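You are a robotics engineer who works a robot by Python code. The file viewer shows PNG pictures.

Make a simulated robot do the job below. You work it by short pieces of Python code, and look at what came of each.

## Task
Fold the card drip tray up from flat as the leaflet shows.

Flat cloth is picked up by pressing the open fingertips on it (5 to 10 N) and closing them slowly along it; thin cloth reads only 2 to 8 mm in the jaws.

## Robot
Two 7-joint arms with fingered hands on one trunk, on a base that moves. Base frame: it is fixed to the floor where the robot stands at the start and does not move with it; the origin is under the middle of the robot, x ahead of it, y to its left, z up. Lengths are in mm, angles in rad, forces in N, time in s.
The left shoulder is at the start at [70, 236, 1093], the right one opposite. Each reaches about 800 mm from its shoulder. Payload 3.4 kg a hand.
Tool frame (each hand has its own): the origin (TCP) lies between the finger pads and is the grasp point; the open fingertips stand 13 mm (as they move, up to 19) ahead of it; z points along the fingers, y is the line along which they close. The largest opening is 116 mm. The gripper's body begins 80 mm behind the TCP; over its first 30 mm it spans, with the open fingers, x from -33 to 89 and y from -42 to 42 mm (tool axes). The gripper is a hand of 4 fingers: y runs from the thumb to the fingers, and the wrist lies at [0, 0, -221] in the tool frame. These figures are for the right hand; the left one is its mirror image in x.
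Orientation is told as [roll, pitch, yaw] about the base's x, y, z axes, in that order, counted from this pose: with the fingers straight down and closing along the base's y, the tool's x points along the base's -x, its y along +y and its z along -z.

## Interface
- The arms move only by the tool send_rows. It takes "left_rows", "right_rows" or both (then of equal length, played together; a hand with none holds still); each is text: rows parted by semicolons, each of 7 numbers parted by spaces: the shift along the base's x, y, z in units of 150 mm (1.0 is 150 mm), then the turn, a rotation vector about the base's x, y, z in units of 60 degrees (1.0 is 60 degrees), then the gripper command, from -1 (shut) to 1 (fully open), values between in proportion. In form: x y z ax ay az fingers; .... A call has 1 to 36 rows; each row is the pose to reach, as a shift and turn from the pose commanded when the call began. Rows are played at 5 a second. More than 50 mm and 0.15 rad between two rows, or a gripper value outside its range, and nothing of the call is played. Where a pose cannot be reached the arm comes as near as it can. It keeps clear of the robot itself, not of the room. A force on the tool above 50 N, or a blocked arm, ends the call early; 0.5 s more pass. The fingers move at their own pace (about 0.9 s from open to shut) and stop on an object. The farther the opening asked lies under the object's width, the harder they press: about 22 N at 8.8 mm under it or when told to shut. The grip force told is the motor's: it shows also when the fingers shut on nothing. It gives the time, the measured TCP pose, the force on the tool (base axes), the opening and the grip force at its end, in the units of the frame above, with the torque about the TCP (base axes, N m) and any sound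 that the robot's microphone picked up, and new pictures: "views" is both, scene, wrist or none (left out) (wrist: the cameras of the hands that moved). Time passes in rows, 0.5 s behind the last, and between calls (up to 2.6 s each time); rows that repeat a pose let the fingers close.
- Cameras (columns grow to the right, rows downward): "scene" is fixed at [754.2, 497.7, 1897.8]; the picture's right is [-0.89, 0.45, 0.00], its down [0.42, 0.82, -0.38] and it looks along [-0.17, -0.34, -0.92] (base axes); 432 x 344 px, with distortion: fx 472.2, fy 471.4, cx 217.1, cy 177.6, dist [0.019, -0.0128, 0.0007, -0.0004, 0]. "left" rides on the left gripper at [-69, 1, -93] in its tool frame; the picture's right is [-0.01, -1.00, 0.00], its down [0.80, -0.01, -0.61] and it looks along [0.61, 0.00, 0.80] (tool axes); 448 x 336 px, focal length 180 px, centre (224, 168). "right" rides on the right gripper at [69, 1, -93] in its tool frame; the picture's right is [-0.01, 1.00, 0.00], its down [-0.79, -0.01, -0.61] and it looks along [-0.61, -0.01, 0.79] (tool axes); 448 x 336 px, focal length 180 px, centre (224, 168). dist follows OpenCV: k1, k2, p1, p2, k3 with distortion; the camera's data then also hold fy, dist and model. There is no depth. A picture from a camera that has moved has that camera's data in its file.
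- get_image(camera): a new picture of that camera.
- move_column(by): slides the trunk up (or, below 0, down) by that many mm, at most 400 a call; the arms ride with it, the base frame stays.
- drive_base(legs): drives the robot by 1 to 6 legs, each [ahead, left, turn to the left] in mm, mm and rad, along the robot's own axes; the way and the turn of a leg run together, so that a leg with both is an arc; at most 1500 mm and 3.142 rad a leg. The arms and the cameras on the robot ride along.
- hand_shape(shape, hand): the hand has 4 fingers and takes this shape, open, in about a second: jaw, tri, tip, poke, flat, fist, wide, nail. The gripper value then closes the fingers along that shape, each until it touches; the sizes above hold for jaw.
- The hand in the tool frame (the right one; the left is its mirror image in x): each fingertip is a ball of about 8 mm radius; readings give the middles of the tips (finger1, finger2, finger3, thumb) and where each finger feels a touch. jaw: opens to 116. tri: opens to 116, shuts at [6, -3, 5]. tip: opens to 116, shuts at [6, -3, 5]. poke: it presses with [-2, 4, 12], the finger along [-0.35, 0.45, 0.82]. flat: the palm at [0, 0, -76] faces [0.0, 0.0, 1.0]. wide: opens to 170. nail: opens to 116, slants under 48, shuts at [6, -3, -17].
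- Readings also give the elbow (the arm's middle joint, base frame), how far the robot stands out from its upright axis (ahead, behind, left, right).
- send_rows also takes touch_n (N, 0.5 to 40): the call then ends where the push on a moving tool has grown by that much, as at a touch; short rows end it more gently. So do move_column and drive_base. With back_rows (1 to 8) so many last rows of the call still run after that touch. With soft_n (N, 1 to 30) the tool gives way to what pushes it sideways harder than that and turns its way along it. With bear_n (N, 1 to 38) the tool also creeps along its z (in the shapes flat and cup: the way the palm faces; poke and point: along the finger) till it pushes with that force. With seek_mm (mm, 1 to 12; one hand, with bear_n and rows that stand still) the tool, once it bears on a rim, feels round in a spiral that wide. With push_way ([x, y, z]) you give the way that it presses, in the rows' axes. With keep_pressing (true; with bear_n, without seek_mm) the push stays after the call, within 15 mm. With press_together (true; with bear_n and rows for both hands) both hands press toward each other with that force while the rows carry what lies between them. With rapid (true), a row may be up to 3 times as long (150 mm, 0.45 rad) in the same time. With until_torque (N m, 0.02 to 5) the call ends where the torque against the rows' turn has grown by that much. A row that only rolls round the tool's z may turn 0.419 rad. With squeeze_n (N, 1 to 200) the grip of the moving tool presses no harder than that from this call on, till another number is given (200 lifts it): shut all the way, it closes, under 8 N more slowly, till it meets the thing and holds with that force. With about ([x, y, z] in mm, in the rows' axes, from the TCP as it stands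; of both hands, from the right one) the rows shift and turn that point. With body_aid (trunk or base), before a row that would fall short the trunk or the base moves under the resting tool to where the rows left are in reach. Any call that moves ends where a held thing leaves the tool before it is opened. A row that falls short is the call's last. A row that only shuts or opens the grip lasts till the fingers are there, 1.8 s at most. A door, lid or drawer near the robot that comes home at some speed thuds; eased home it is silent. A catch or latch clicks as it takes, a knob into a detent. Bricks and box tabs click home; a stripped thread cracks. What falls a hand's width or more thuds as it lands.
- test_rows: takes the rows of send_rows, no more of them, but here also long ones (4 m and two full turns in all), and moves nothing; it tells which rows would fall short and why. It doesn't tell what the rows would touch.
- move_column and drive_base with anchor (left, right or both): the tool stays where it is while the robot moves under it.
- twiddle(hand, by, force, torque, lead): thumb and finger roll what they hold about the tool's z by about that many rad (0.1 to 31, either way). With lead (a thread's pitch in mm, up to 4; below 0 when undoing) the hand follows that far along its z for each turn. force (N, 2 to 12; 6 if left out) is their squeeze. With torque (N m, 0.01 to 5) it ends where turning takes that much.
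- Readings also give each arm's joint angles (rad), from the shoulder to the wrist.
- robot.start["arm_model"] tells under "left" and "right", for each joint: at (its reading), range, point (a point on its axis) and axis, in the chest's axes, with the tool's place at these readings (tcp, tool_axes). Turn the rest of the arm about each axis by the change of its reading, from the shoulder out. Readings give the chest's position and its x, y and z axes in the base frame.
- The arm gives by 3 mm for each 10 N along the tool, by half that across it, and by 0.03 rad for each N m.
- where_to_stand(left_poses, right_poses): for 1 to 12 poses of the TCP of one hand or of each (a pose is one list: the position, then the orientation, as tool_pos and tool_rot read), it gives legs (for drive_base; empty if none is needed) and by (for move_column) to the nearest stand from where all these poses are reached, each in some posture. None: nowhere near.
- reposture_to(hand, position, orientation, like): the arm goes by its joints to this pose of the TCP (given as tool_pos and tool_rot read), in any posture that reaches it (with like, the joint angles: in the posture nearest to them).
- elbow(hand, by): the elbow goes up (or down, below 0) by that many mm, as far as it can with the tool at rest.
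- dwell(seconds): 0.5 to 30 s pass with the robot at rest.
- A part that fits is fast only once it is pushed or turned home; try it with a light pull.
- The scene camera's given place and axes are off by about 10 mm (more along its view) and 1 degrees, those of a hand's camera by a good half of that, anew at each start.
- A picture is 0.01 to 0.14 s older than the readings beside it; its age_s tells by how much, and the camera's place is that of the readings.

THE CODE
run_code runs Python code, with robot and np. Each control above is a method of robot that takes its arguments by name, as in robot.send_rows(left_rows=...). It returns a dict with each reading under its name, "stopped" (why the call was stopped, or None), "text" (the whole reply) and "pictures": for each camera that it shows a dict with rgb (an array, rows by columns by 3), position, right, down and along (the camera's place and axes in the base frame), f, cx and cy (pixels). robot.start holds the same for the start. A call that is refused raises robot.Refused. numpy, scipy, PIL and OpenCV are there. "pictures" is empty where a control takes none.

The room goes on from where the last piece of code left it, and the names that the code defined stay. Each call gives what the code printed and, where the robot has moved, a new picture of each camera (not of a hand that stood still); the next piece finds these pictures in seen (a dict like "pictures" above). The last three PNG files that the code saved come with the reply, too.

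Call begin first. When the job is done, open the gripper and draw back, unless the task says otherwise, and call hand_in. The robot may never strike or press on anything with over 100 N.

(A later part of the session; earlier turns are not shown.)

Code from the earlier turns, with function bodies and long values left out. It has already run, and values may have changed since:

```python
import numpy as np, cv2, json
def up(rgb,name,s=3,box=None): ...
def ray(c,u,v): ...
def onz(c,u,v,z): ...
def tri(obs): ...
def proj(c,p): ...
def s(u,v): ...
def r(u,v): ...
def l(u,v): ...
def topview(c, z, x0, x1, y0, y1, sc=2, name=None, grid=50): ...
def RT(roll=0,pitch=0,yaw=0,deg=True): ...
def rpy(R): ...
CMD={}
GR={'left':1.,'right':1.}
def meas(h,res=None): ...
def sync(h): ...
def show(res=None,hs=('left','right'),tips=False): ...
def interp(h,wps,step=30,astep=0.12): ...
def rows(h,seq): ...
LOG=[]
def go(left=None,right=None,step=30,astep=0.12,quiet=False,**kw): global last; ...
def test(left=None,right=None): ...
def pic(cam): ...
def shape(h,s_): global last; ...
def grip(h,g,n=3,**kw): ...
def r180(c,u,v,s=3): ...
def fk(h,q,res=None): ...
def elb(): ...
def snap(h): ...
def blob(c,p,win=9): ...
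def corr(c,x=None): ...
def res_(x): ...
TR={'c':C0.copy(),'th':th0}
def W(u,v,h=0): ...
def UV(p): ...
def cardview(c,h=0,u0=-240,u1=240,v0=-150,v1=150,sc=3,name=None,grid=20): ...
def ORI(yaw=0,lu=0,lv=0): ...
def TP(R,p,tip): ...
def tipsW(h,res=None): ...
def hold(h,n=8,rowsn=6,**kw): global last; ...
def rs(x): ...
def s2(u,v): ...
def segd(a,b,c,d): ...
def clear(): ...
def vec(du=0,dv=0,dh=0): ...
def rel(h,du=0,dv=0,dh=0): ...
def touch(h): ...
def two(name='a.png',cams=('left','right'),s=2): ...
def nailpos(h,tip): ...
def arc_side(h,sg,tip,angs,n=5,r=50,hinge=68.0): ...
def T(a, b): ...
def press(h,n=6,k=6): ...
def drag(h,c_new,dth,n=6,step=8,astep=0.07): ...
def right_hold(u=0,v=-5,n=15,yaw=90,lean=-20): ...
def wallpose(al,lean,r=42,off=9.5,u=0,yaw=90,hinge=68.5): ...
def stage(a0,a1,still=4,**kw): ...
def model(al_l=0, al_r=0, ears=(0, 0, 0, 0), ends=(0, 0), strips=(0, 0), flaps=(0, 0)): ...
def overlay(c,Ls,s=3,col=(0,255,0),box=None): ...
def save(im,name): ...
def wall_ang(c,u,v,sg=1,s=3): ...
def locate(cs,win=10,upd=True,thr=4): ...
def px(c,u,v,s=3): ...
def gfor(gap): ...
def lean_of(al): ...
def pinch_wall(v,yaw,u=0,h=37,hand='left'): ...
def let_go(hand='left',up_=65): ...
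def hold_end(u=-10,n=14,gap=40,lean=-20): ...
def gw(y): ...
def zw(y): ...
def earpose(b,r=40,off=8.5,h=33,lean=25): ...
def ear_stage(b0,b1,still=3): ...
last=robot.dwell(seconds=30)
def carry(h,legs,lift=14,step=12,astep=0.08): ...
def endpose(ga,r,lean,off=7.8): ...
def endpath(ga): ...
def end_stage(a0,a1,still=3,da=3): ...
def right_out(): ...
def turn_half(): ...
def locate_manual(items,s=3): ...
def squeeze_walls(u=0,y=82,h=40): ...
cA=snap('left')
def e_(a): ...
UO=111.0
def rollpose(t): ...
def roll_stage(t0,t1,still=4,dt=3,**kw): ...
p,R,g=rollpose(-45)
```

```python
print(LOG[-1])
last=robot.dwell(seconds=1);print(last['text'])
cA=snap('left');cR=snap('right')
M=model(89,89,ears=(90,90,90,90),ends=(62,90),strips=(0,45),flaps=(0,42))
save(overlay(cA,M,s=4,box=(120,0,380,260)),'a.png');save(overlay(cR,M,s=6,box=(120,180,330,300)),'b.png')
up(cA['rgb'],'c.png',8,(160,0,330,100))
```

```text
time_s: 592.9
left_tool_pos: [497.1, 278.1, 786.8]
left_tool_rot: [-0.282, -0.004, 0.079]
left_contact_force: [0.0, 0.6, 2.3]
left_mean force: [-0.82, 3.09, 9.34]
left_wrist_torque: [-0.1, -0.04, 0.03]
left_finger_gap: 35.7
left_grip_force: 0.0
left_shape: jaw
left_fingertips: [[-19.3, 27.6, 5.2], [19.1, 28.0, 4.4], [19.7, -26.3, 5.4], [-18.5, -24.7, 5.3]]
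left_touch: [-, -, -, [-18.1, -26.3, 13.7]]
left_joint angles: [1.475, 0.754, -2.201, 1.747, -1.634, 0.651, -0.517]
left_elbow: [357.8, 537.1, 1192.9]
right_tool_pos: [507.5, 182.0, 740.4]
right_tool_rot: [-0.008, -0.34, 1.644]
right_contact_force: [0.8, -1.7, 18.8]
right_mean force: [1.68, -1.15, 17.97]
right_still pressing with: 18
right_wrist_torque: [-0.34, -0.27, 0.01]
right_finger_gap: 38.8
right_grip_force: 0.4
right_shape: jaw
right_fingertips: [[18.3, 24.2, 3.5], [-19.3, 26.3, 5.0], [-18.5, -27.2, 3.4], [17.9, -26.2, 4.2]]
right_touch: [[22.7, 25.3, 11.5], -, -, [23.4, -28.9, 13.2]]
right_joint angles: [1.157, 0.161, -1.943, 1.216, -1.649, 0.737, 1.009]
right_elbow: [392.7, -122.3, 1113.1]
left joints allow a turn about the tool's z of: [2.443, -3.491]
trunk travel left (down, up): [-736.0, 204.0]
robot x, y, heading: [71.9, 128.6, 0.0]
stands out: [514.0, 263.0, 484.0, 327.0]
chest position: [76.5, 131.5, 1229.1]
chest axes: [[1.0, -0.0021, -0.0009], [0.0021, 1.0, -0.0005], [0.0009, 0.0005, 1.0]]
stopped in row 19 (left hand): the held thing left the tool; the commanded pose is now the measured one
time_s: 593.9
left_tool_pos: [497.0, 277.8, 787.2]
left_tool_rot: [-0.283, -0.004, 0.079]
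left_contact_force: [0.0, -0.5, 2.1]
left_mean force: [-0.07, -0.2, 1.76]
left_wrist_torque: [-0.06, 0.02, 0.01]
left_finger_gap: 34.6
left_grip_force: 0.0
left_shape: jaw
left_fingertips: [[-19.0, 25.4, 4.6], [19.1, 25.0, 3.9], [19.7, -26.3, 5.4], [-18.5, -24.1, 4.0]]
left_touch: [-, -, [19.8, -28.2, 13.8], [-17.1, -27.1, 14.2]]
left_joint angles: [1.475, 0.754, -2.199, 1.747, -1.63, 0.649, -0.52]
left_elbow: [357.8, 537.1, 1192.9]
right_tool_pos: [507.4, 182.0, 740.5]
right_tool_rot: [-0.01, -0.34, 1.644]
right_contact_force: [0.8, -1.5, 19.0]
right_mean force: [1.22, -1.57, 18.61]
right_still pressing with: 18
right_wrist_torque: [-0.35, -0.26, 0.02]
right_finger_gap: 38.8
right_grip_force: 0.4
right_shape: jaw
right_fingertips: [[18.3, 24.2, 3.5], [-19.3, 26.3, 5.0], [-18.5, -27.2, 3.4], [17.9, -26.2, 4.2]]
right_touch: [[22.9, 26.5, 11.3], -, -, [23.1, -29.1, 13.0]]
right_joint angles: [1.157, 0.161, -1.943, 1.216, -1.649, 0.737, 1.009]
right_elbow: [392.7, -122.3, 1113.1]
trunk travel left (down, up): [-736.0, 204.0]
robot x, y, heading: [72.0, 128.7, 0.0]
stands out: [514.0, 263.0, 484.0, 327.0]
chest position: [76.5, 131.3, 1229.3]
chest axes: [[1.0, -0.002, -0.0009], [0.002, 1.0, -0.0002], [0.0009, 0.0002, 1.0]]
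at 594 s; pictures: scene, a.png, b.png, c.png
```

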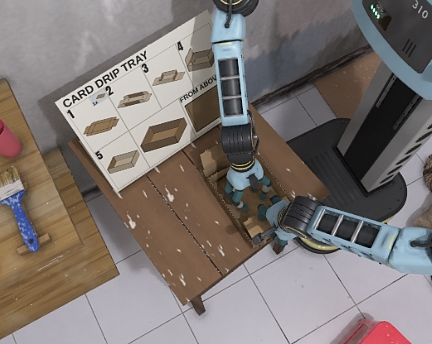

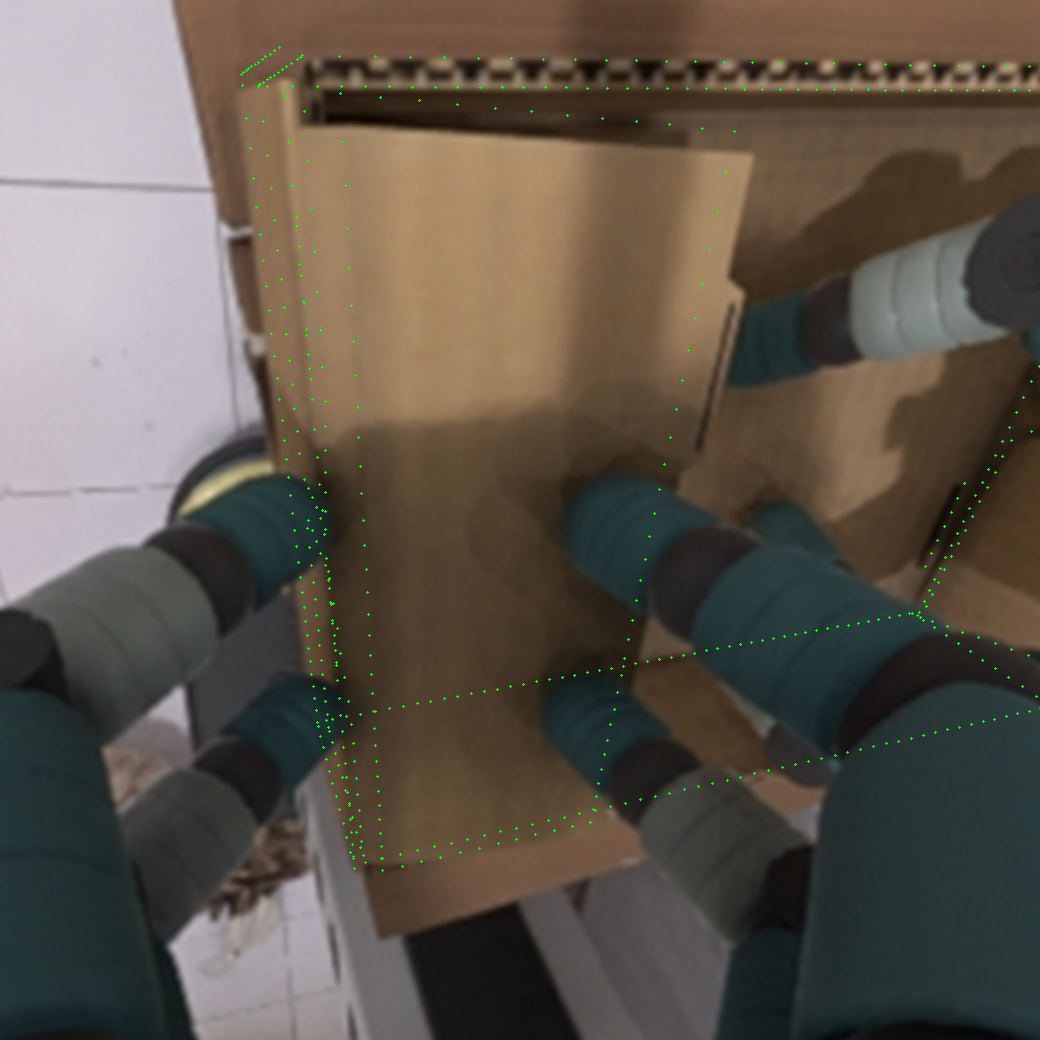

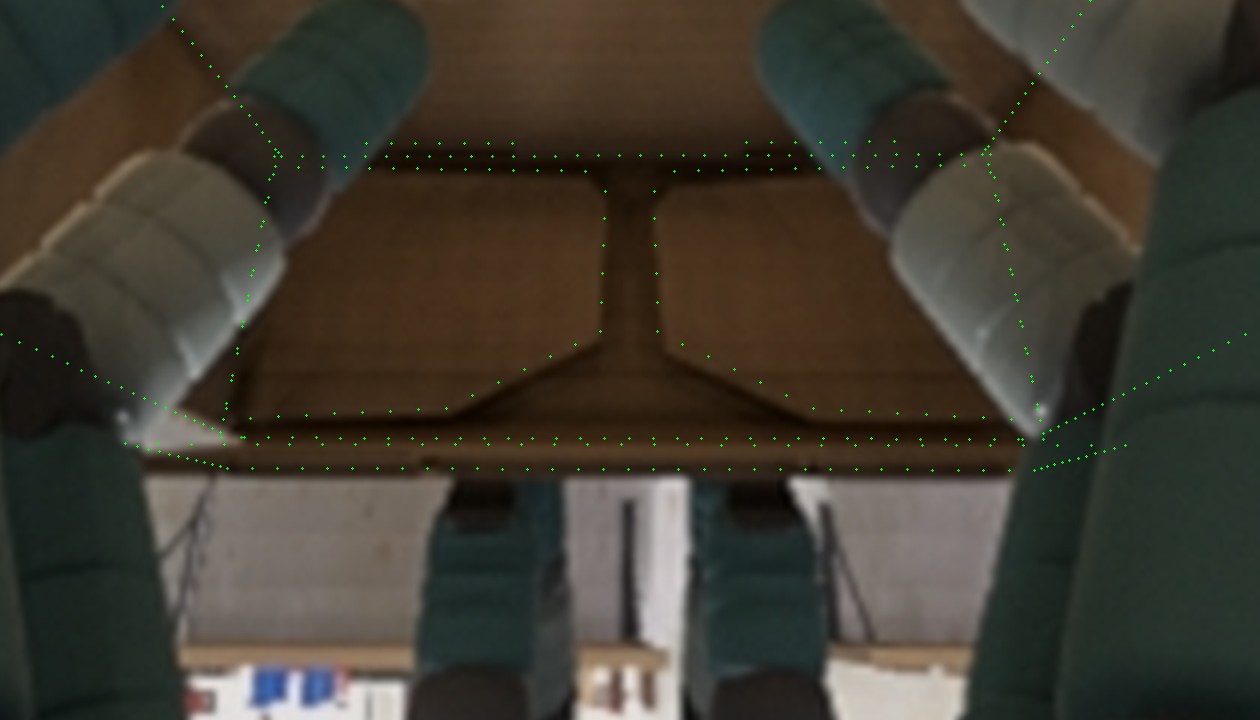

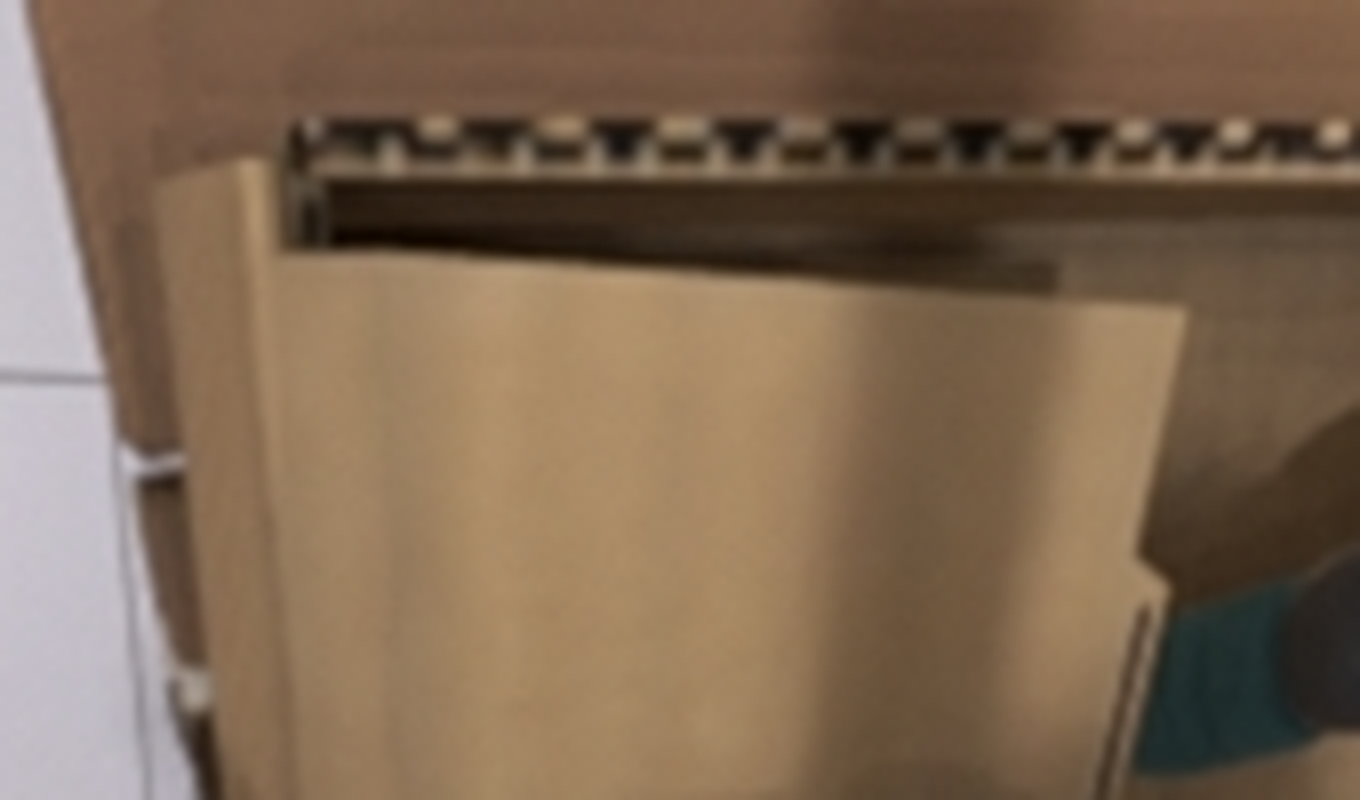

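```python
sync('left');UO=114.5
p,R,g=rollpose(88);go(left=[(p,R,g,3)],quiet=True)
roll_stage(88,105,squeeze_n=200)
if not last['stopped']: roll_stage(105,120)
two('a.png')
if not last['stopped']: roll_stage(120,135)
two('b.png')
up(snap('left')['rgb'],'c.png',7,(140,0,330,130))
```

```text
105 F [0.54, 0.3, 2.05] grip 0.1 gap 38.8 R [1.12, -2.1, 18.77] None [None, None, [19.3, -25.6, 11.4], [-17.7, -23.6, 10.5]] []
   [115.7 -19.1  39.  115.5  19.2  39.   64.3  19.8  51.3  62.8 -17.4  52.5]
120 F [0.43, 0.82, 1.87] grip 0.2 gap 35.2 R [1.01, -1.68, 18.79] stopped in row 9 (left hand): the held thing left the tool; the commanded pose is now the measured one [None, None, [19.3, -22.0, 10.9], [-18.1, -22.2, 11.1]] []
   [115.3 -21.8  33.8 114.8  17.1  33.4  64.3  17.2  44.4  63.3 -20.   43.2]
at 600 s; pictures: scene, left, a.png, b.png, c.png
```

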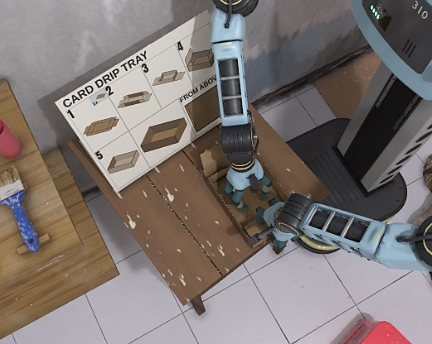

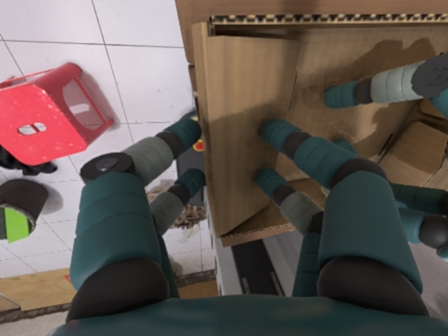

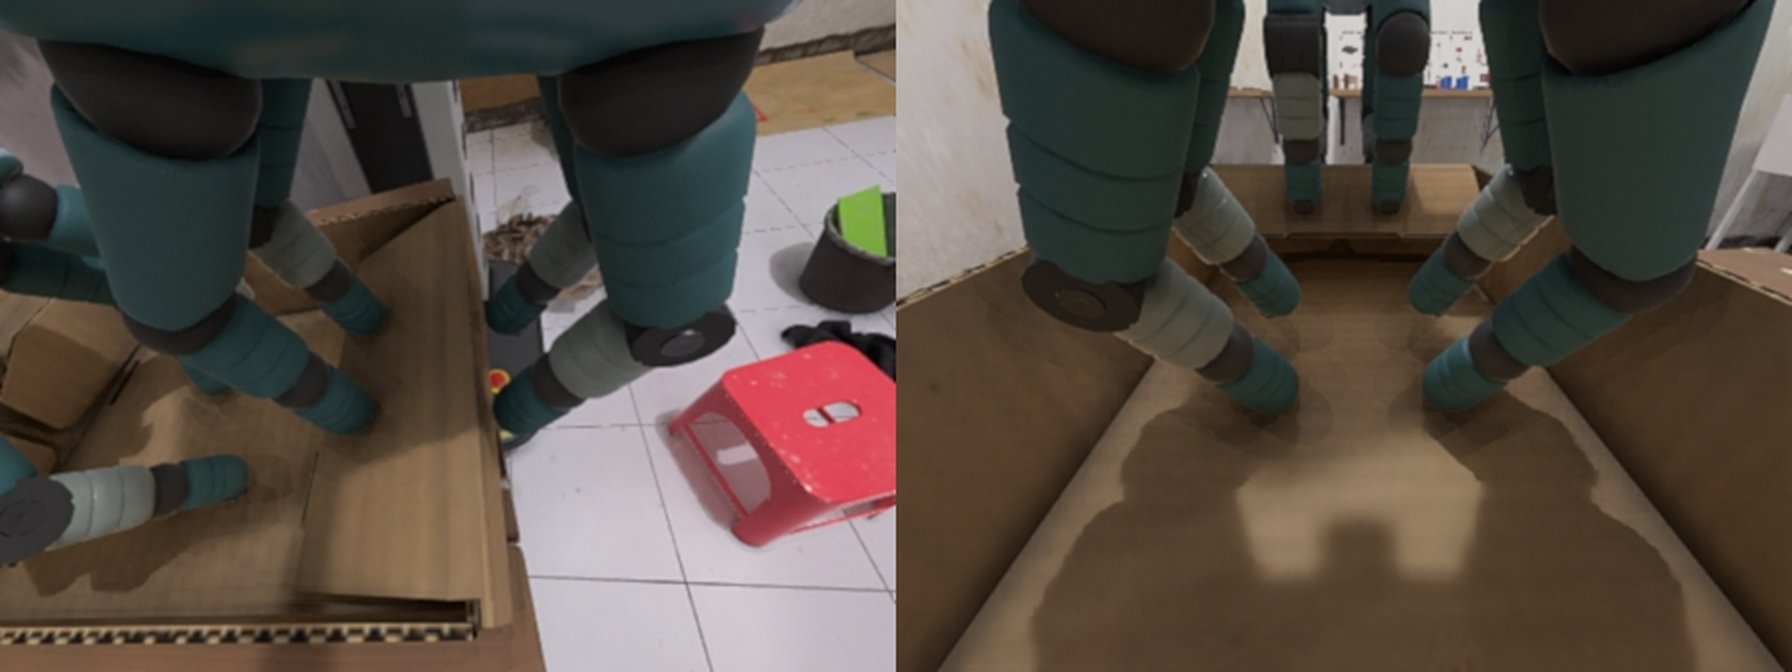

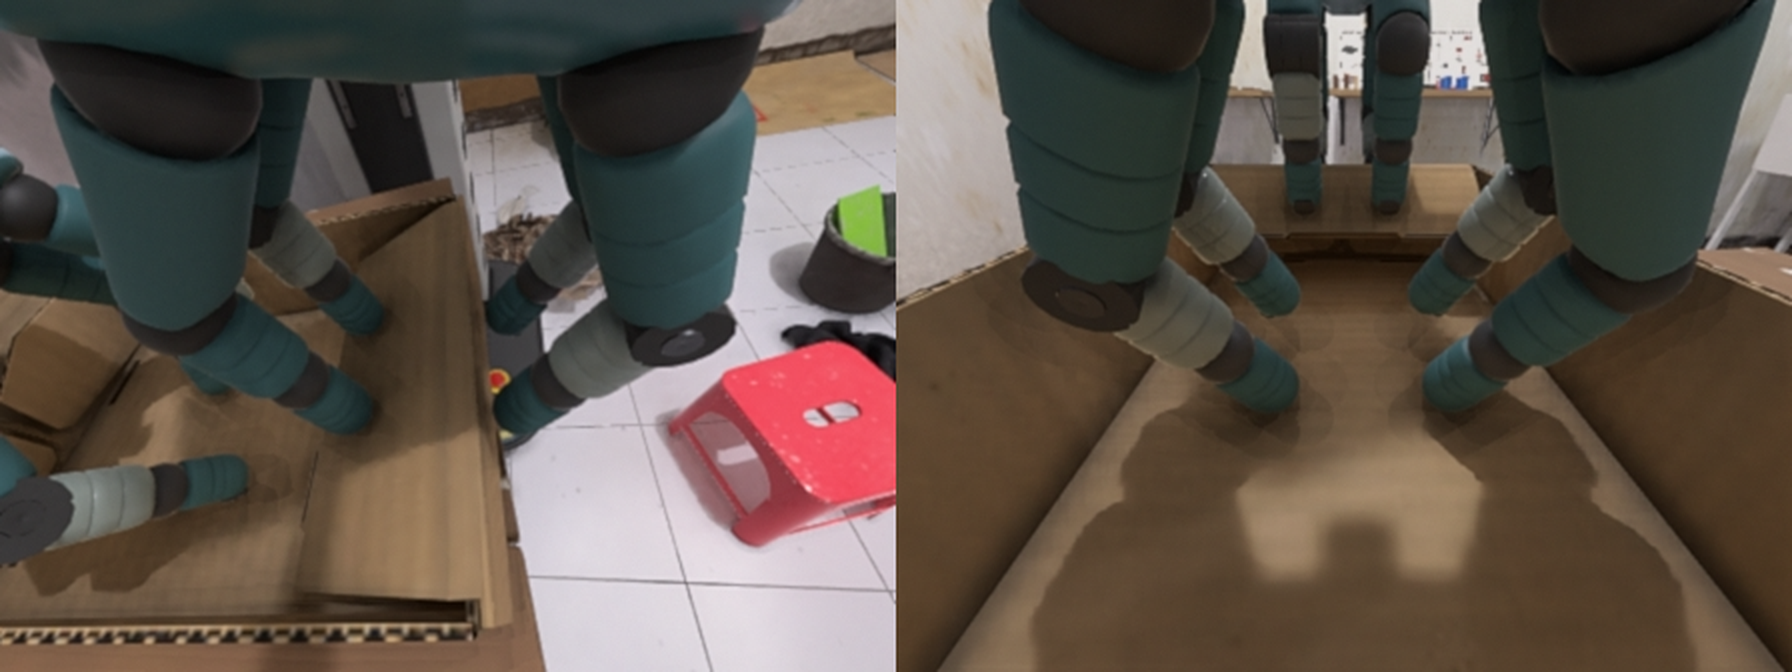

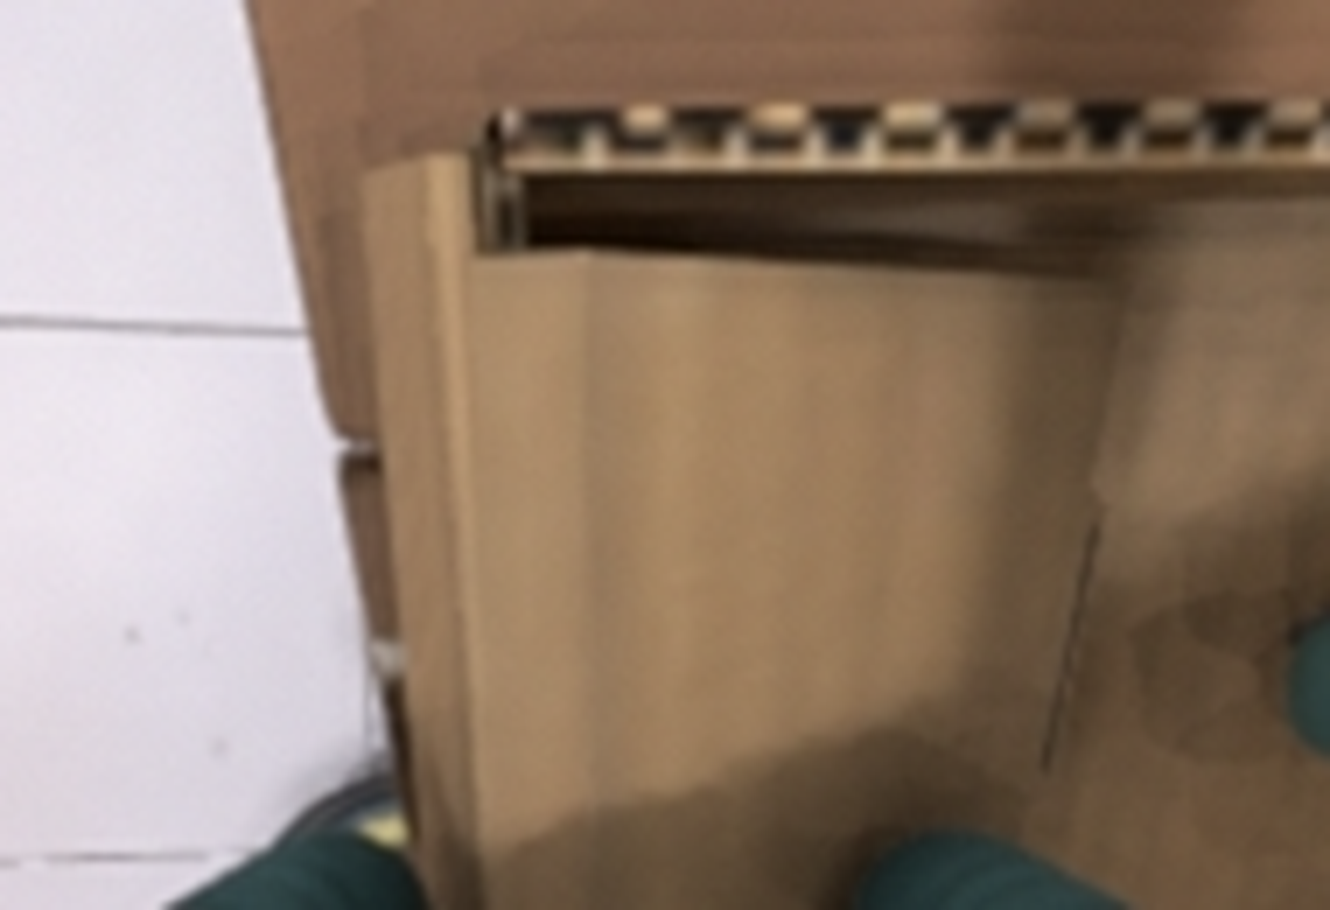

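```python
_rp=rollpose
def rollpose(t):
    global UO
    UO=np.interp(t,[120,150,180],[114.5,112,111.5]);return _rp(t)
for t0,t1 in((120,135),(135,150),(150,160)):
    roll_stage(t0,t1)
    F=last.get('left_mean force') or last['left_contact_force']
    if np.linalg.norm(F)>12: break
    if t1==150: two('a.png')
two('b.png')
up(snap('left')['rgb'],'c.png',7,(140,0,330,130))
```

```text
135 F [0.0, -0.12, 3.88] grip 2.7 gap 30.6 R [1.81, -1.24, 18.76] None [[-19.0, 14.2, 5.0], [17.5, 14.9, 4.0], [18.5, -17.0, 7.3], [-19.0, -17.1, 7.9]] []
   [110.4 -17.7  29.3 110.9  19.6  29.3  68.8  20.2  36.9  69.1 -17.9  37.7]
150 F [-0.53, 5.27, 5.23] grip 6.9 gap 26.2 R [1.69, -2.47, 18.72] None [[-19.2, 10.8, 3.1], [19.2, 9.5, 2.7], [19.1, -11.0, 5.5], [-19.0, -10.8, 5.6]] []
   [109.4 -17.4  26.4 109.4  20.9  26.5  76.2  21.   31.5  75.  -17.5  30.7]
160 F [-0.75, 4.84, 6.93] grip 16.7 gap 25.0 R [1.63, -1.89, 18.56] None [[-19.5, 9.3, 1.8], [18.8, 8.5, 2.2], [18.1, -9.9, 5.0], [-19.2, -8.4, 3.0]] []
   [110.4 -17.   27.2 110.5  21.8  27.2  81.3  21.3  30.1  81.1 -17.2  29.8]
at 606 s; pictures: scene, left, a.png, b.png, c.png
```

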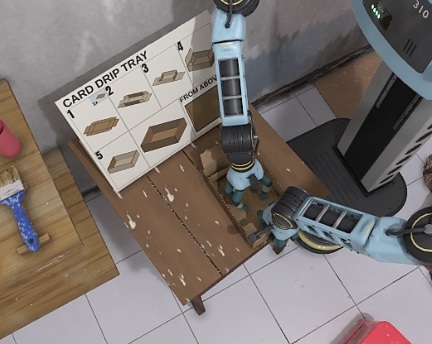

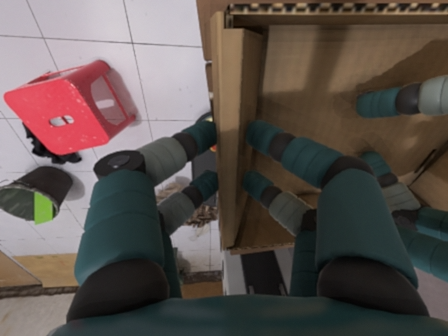

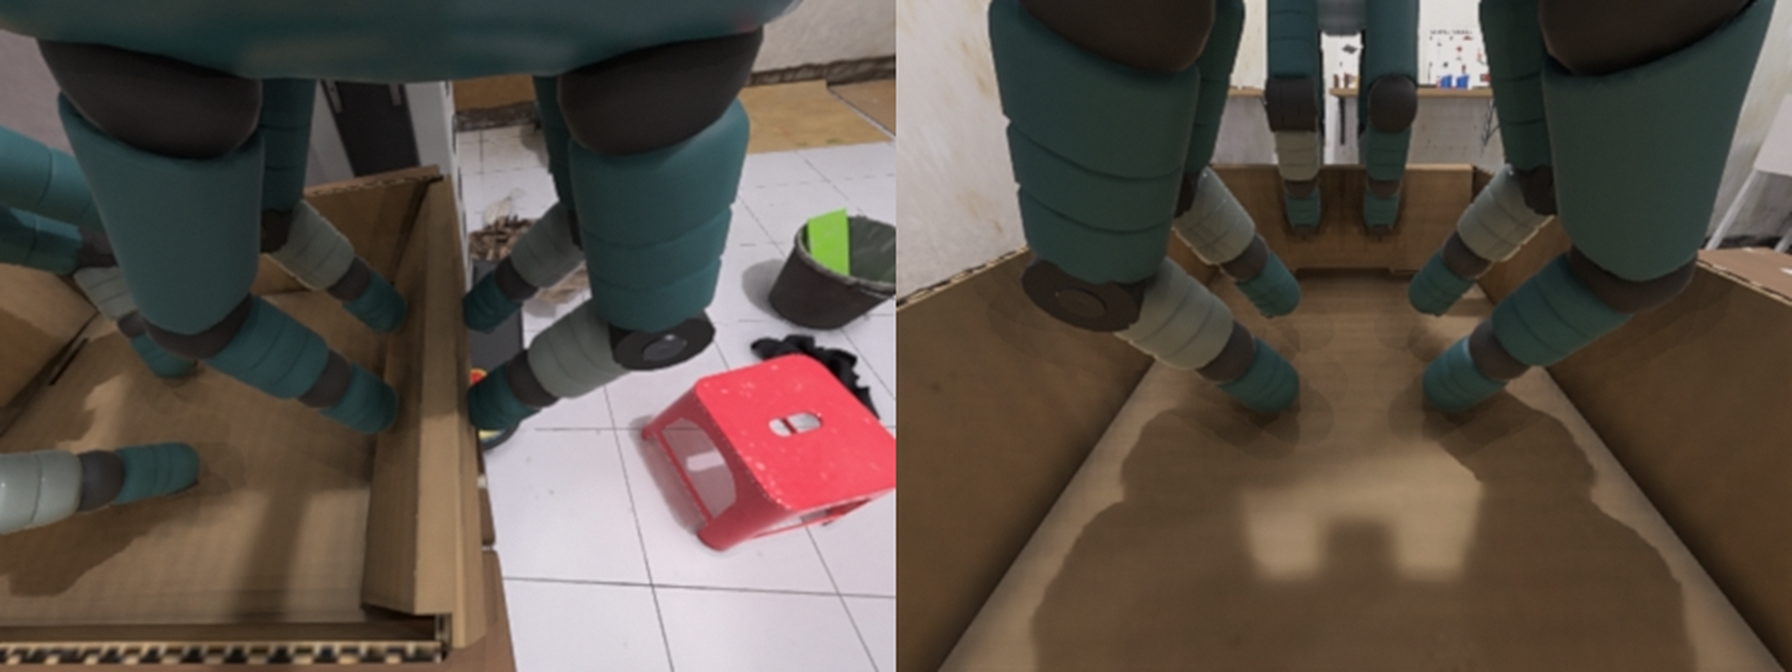

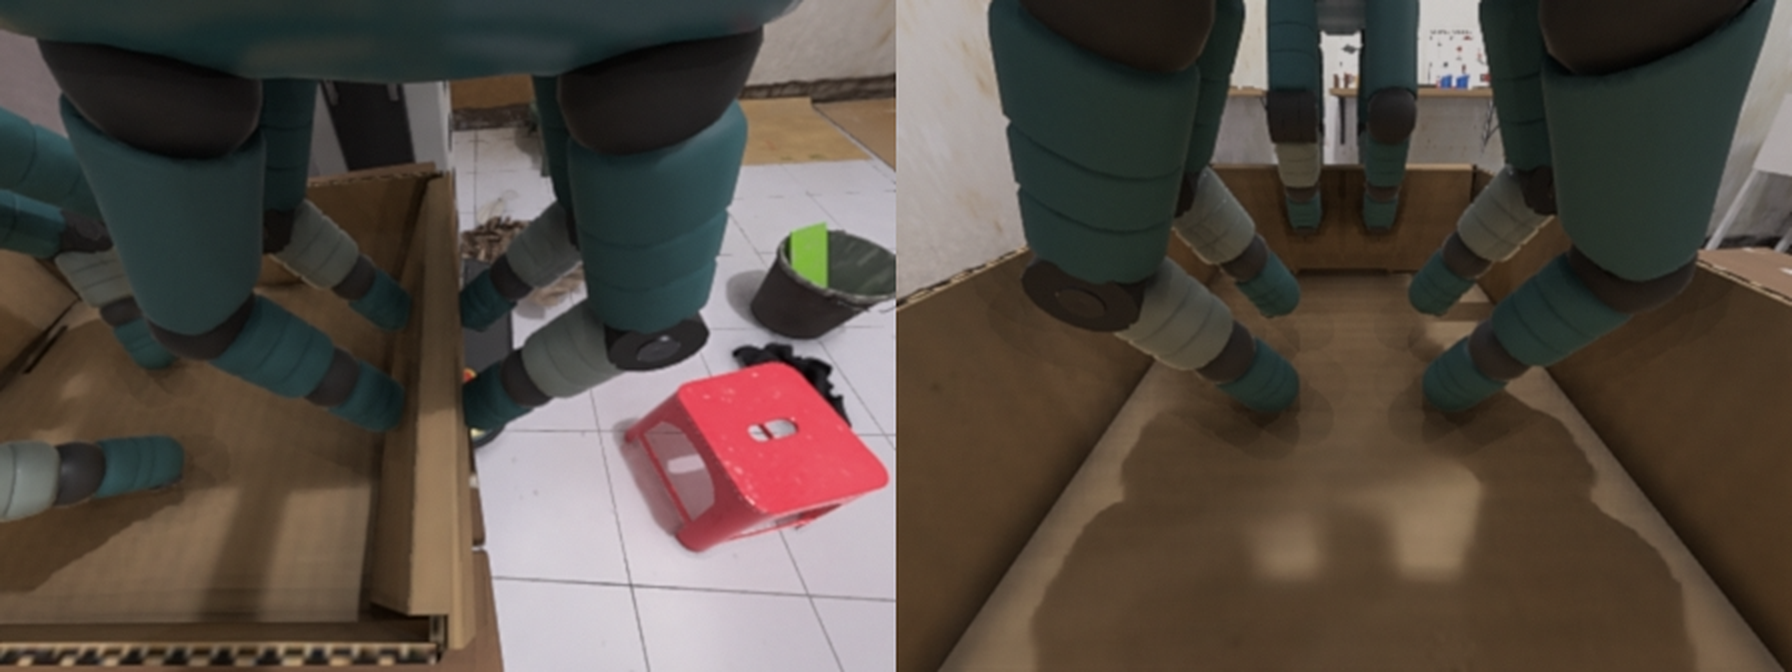

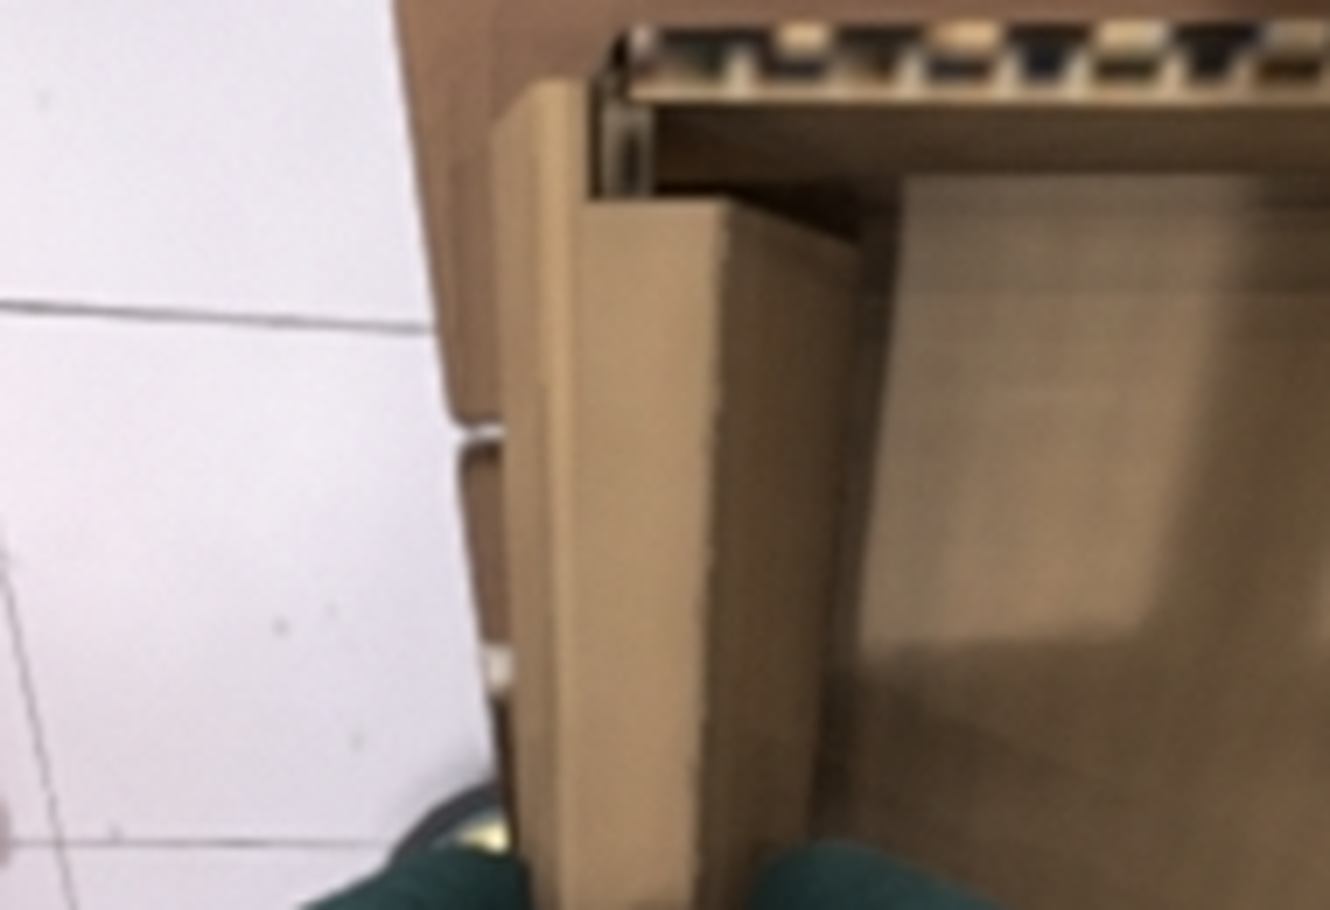

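```python
def rep():
    print('F',last.get('left_mean force'),'grip',last['left_grip_force'],'gap',last['left_finger_gap'],last['stopped'],last.get('left_touch'),[l_ for l_ in last['text'].split('\n') if 'sound' in l_ or 'hear' in l_ or 'click' in l_]);print('  ',tipsW('left').ravel())
print(GR['left'],(GR['left']+1)*58)
go(left=[(rel('left',1.5,0,2.5),None,None,3),(None,None,None,3)],quiet=True);rep()
go(left=[(rel('left',1.5,0,0),ORI(-90,2,0),gfor(11),4),(None,None,None,4)],quiet=True);rep();two('a.png')
go(left=[(rel('left',1.5,0,0),ORI(-90,0,0),gfor(4),4),(None,None,None,4)],quiet=True);rep();two('b.png')
up(snap('right')['rgb'],'c.png',8,(140,190,310,270))
print(last['text'])
```

```text
-0.6858388967424226 18.221343988939488
F [-0.88, 0.39, 1.02] grip 16.4 gap 25.2 None [[-18.7, 9.2, 2.0], [18.9, 8.1, 2.0], [19.3, -10.7, 3.1], [-19.1, -9.3, 3.0]] []
   [111.6 -17.8  28.1 111.7  21.   28.1  82.6  20.6  31.1  82.3 -18.   30.7]
F [-0.92, -1.04, 0.25] grip 22.2 gap 24.5 None [[-19.6, 8.5, 1.3], [18.1, 7.9, 1.9], [18.9, -9.9, 3.9], [-18.6, -8.4, 2.8]] []
   [111.  -18.   28.3 110.6  20.4  27.7  82.9  20.8  29.3  83.1 -16.6  29.4]
F [0.97, -4.25, -0.04] grip 22.0 gap 24.6 None [[-19.0, 8.1, 1.3], [19.3, 7.7, 2.0], [19.2, -10.0, 3.5], [-18.9, -10.4, 3.0]] []
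   [111.1 -17.9  28.8 110.7  20.5  28.2  82.9  20.8  29.   83.2 -16.6  29. ]
time_s: 610.7
left_tool_pos: [495.5, 287.4, 751.5]
left_tool_rot: [-0.013, -0.002, 0.078]
left_contact_force: [0.5, -5.1, -0.5]
left_mean force: [0.97, -4.25, -0.04]
left_wrist_torque: [-0.34, 0.03, 0.05]
left_finger_gap: 24.6
left_grip_force: 22.0
left_shape: jaw
left_fingertips: [[-19.7, 13.2, 1.6], [18.7, 12.9, 2.1], [19.1, -14.9, 1.7], [-18.3, -14.7, 1.7]]
left_touch: [[-19.0, 8.1, 1.3], [19.3, 7.7, 2.0], [19.2, -10.0, 3.5], [-18.9, -10.4, 3.0]]
left_joint angles: [1.412, 0.562, -2.206, 1.628, -1.796, 0.855, -0.298]
left_elbow: [384.2, 493.2, 1178.1]
right_tool_pos: [507.4, 182.1, 740.5]
right_tool_rot: [-0.009, -0.343, 1.643]
right_contact_force: [0.5, -0.9, 19.0]
right_mean force: [0.94, -0.61, 18.8]
right_still pressing with: 18
right_wrist_torque: [-0.33, -0.28, -0.03]
right_finger_gap: 38.8
right_grip_force: 0.1
right_shape: jaw
right_fingertips: [[18.3, 24.2, 3.5], [-19.3, 26.3, 5.0], [-18.5, -27.2, 3.4], [17.9, -26.2, 4.2]]
right_touch: [[23.0, 26.3, 11.7], -, -, [22.9, -29.4, 13.1]]
right_joint angles: [1.155, 0.159, -1.943, 1.215, -1.649, 0.735, 1.009]
right_elbow: [393.0, -125.2, 1110.1]
left joints allow a turn about the tool's z of: [2.618, -3.316]
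trunk travel left (down, up): [-735.0, 205.0]
robot x, y, heading: [72.0, 128.6, 0.0]
stands out: [515.0, 263.0, 439.0, 327.0]
chest position: [77.0, 129.5, 1229.5]
chest axes: [[1.0, -0.002, -0.0013], [0.002, 1.0, 0.0003], [0.0013, -0.0003, 1.0]]
at 611 s; pictures: scene, left, a.png, b.png, c.png
```

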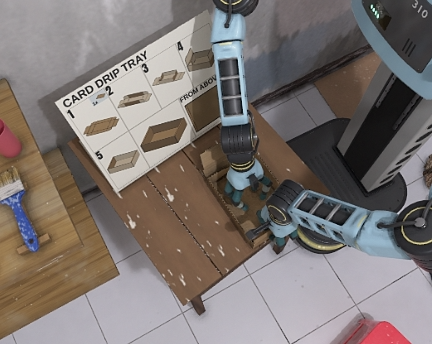

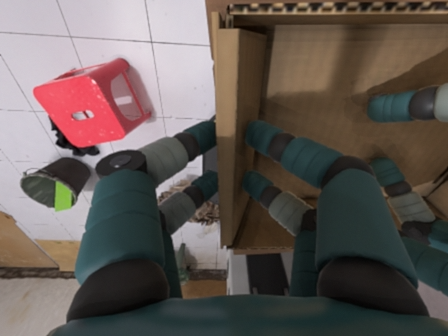

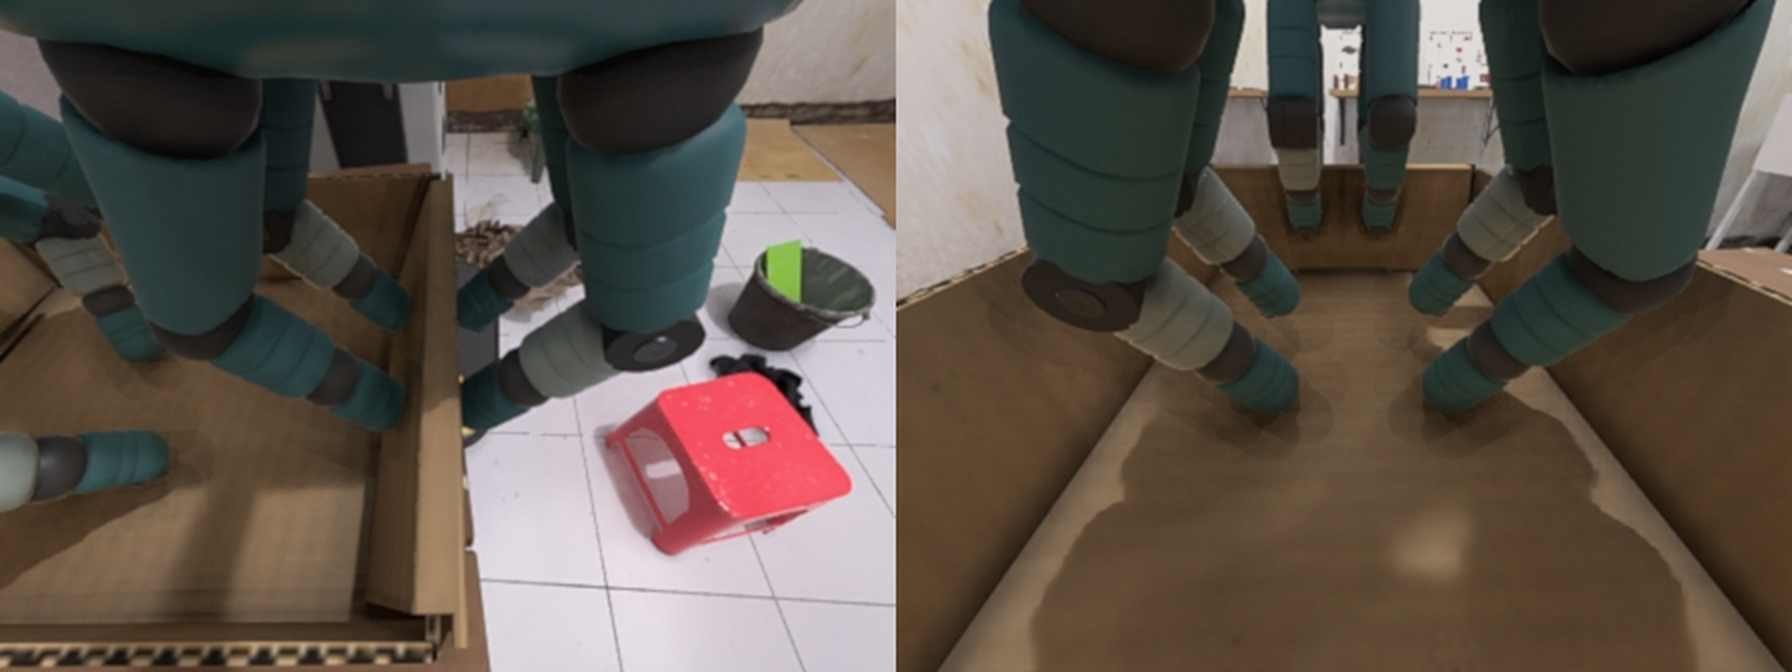

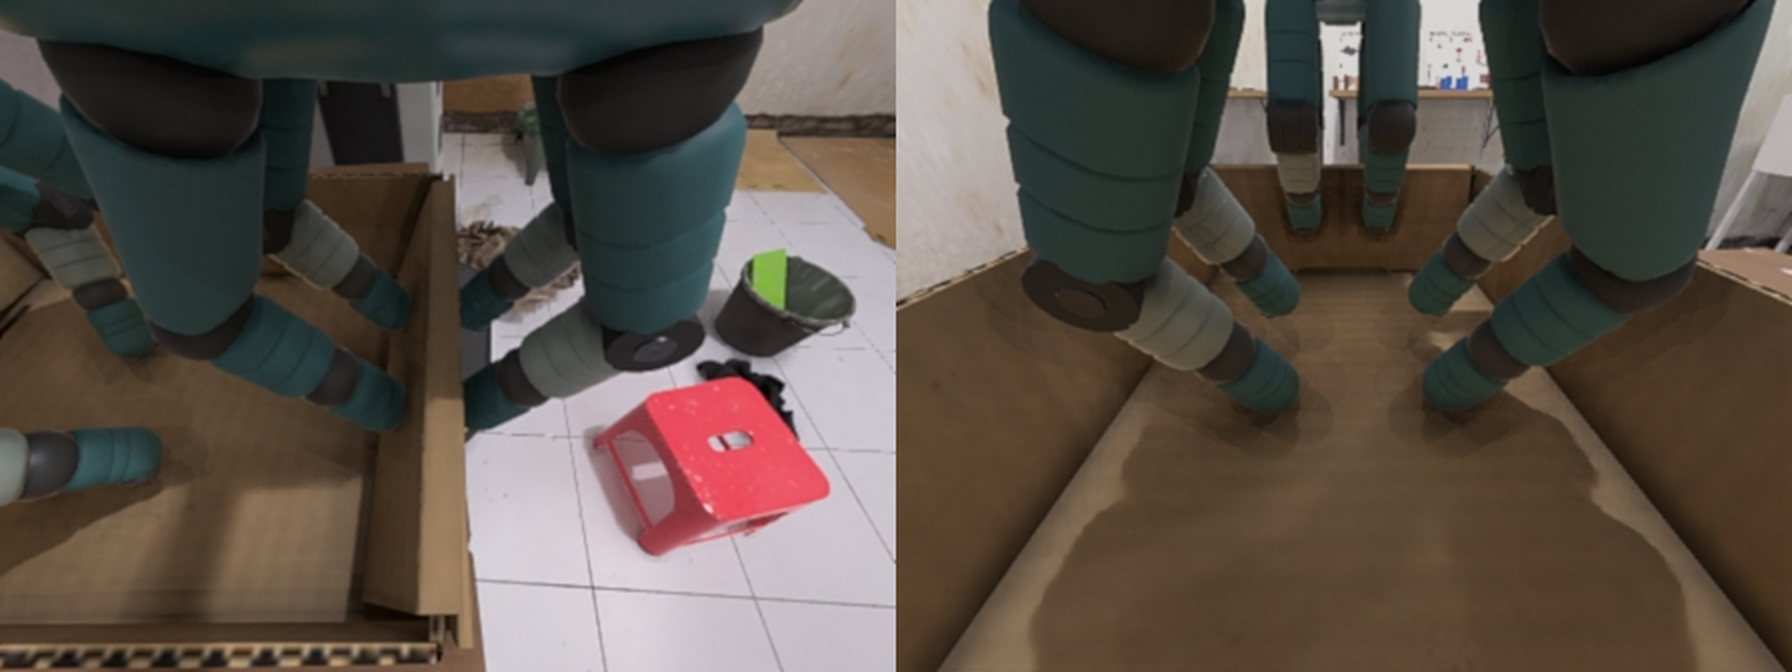

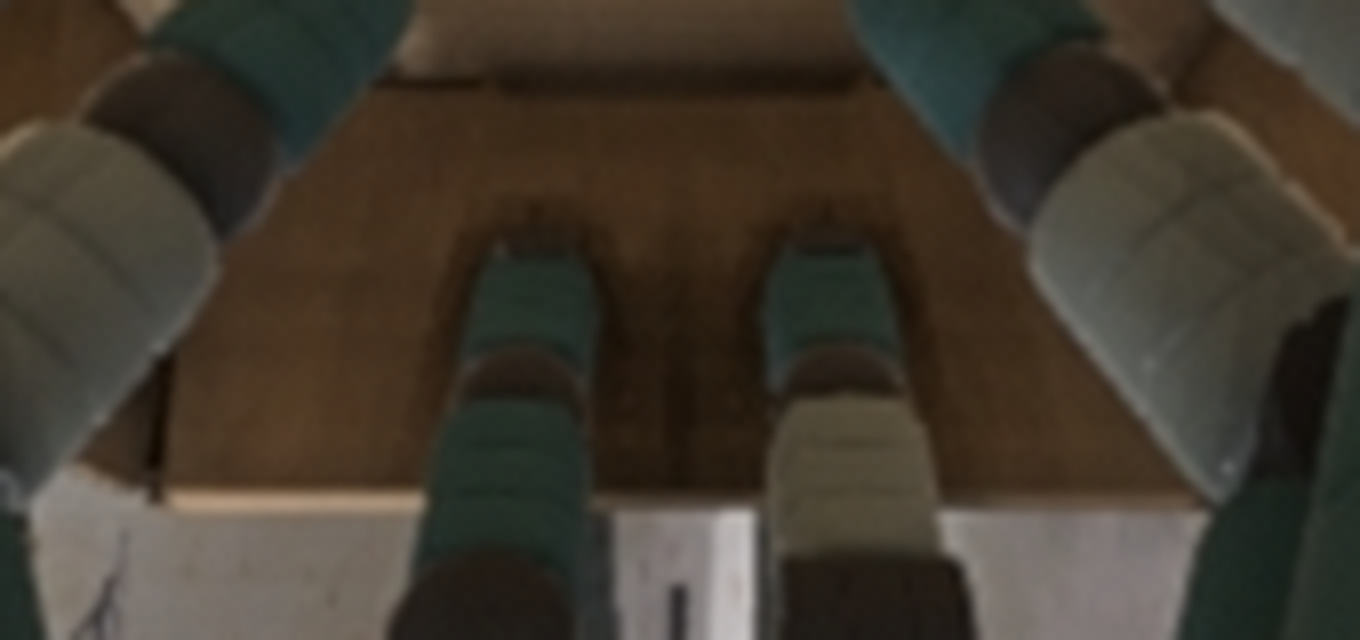

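```python
def tilt_about(lean,pt=(0,8.5,2),d=(0,0,0),n=4,still=4,g=None):
    p,R=CMD['left'];c=p+R@np.array(pt);R2=ORI(-90,lean,0)
    go(left=[(c+vec(*d)-R2@np.array(pt),R2,g,n),(None,None,None,still)],quiet=True);rep();print('   torque',last['left_wrist_torque'])
tilt_about(6,d=(-1.5,0,0))
tilt_about(12)
two('a.png')
```

```text
F [-0.68, -0.86, 0.08] grip 22.0 gap 24.5 None [[-18.5, 7.2, 2.2], [19.2, 7.9, 2.7], [18.7, -10.1, 4.6], [-19.1, -9.4, 2.5]] []
   [111.3 -18.1  27.8 111.1  20.7  28.3  83.3  20.7  30.3  83.6 -16.7  30.5]
   torque [-0.07, 0.06, 0.04]
F [-0.95, 1.05, 0.13] grip 22.6 gap 23.7 None [[-19.0, 7.0, 2.2], [19.2, 6.8, 2.0], [18.7, -10.3, 3.9], [-18.9, -9.7, 3.0]] []
   [111.7 -17.5  27.8 111.4  20.7  27.4  84.2  20.8  30.4  85.2 -17.7  32.2]
   torque [0.02, 0.0, 0.0]
at 614 s; pictures: scene, left, a.png
```

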